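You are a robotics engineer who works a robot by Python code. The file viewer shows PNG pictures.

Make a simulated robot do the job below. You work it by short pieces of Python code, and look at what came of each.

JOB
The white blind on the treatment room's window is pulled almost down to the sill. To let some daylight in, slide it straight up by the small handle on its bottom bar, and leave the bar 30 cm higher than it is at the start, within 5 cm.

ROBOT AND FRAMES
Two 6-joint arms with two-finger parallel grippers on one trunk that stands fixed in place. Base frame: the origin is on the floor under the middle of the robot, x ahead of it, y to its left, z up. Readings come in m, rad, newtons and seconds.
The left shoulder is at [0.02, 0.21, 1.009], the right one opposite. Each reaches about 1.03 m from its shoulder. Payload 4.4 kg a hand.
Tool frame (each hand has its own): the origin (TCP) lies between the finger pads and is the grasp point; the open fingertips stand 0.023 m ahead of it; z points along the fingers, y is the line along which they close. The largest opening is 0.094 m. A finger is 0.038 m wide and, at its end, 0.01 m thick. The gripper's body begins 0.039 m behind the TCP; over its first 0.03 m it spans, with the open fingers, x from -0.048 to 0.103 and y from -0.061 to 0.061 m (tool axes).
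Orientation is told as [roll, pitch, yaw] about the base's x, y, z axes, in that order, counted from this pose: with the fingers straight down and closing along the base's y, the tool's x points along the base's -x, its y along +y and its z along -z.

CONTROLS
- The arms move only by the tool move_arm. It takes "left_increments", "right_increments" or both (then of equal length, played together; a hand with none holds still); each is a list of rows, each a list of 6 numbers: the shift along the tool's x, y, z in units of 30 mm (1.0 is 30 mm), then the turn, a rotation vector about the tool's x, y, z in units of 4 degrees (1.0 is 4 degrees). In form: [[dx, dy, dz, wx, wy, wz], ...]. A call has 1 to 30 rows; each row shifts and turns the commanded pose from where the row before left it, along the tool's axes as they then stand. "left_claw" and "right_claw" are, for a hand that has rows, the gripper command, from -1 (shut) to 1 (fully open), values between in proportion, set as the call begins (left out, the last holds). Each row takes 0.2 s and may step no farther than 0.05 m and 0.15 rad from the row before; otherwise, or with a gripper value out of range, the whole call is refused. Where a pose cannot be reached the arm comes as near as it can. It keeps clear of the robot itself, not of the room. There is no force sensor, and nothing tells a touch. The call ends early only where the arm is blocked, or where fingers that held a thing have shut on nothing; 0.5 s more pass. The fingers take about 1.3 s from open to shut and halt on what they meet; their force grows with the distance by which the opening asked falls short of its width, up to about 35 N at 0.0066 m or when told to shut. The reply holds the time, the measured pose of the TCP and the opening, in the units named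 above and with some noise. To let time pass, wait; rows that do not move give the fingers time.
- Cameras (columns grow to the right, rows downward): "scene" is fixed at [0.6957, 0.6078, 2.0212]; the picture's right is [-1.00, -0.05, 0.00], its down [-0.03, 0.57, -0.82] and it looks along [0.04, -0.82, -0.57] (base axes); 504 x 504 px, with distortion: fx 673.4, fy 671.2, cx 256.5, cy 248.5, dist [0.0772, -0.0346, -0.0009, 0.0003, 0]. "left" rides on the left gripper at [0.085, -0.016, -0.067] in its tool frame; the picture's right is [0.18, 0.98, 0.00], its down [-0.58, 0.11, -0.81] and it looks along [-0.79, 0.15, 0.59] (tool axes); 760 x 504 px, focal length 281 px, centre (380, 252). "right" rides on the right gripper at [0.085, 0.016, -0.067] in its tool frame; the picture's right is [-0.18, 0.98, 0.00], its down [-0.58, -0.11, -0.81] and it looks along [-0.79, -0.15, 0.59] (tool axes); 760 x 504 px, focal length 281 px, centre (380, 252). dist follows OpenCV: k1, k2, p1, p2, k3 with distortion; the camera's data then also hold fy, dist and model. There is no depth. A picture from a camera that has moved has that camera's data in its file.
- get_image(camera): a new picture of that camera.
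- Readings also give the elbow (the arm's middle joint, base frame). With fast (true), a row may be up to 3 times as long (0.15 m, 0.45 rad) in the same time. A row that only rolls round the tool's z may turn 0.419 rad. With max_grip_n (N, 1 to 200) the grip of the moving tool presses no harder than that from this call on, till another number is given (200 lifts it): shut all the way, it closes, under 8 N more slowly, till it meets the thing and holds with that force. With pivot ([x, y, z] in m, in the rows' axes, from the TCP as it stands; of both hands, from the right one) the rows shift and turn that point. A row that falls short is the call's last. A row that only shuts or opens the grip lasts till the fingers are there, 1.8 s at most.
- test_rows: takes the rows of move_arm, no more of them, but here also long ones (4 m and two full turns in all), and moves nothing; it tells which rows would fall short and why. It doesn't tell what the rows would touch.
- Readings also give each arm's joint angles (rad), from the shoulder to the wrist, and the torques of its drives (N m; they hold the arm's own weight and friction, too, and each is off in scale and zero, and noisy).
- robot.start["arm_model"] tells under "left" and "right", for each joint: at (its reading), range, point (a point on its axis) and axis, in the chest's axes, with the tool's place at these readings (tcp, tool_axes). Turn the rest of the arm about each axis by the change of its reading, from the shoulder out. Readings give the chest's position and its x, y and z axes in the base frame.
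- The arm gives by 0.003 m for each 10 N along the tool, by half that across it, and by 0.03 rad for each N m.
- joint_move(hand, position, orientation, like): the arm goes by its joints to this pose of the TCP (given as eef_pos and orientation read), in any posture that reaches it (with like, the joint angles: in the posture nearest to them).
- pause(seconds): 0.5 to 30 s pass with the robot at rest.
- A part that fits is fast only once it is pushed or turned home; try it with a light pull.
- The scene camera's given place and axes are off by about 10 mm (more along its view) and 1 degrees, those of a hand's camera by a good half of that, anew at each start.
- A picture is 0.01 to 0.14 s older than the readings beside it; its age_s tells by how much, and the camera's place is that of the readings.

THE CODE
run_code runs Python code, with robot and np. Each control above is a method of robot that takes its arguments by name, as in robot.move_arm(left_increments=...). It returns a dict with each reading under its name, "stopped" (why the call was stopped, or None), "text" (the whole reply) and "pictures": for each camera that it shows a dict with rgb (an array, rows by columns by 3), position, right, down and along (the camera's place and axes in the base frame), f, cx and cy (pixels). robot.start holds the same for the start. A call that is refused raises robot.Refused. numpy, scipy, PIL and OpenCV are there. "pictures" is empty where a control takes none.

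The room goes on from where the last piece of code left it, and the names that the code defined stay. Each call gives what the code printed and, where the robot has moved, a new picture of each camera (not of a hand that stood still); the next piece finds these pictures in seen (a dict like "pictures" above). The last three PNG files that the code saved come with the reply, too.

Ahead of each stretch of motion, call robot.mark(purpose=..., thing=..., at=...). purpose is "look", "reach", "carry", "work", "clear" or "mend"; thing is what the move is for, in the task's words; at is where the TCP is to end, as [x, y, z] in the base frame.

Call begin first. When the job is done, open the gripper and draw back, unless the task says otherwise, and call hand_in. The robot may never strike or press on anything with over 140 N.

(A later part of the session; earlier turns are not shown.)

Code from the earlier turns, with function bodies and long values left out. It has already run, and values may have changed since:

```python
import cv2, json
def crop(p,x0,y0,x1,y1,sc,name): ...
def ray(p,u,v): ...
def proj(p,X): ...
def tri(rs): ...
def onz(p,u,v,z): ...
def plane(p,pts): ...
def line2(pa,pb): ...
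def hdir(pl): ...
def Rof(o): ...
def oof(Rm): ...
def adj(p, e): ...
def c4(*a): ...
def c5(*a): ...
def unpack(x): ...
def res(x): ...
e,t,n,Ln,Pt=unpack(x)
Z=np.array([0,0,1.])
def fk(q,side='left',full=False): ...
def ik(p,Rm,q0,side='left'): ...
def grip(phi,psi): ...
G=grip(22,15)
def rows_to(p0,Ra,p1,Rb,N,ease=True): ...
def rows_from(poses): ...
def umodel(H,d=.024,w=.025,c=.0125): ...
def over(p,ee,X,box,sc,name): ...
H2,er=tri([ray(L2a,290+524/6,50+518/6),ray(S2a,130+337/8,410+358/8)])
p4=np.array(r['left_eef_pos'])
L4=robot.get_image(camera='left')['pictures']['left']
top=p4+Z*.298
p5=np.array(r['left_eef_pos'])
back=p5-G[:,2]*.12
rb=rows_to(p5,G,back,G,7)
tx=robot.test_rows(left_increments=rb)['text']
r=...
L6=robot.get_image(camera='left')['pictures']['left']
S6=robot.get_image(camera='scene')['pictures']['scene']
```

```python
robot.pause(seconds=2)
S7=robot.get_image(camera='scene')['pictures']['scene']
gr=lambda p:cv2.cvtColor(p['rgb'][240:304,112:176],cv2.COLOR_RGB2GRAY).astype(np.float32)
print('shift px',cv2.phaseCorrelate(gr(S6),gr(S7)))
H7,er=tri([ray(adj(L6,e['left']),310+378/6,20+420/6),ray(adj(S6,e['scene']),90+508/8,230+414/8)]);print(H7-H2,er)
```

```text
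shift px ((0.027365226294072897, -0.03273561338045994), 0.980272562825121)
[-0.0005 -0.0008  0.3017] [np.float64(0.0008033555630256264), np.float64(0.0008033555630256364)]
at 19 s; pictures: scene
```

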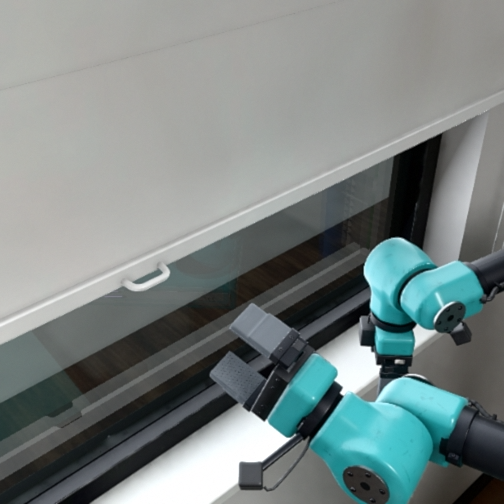

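Request:
hand_in()

```text
Handed in.
```

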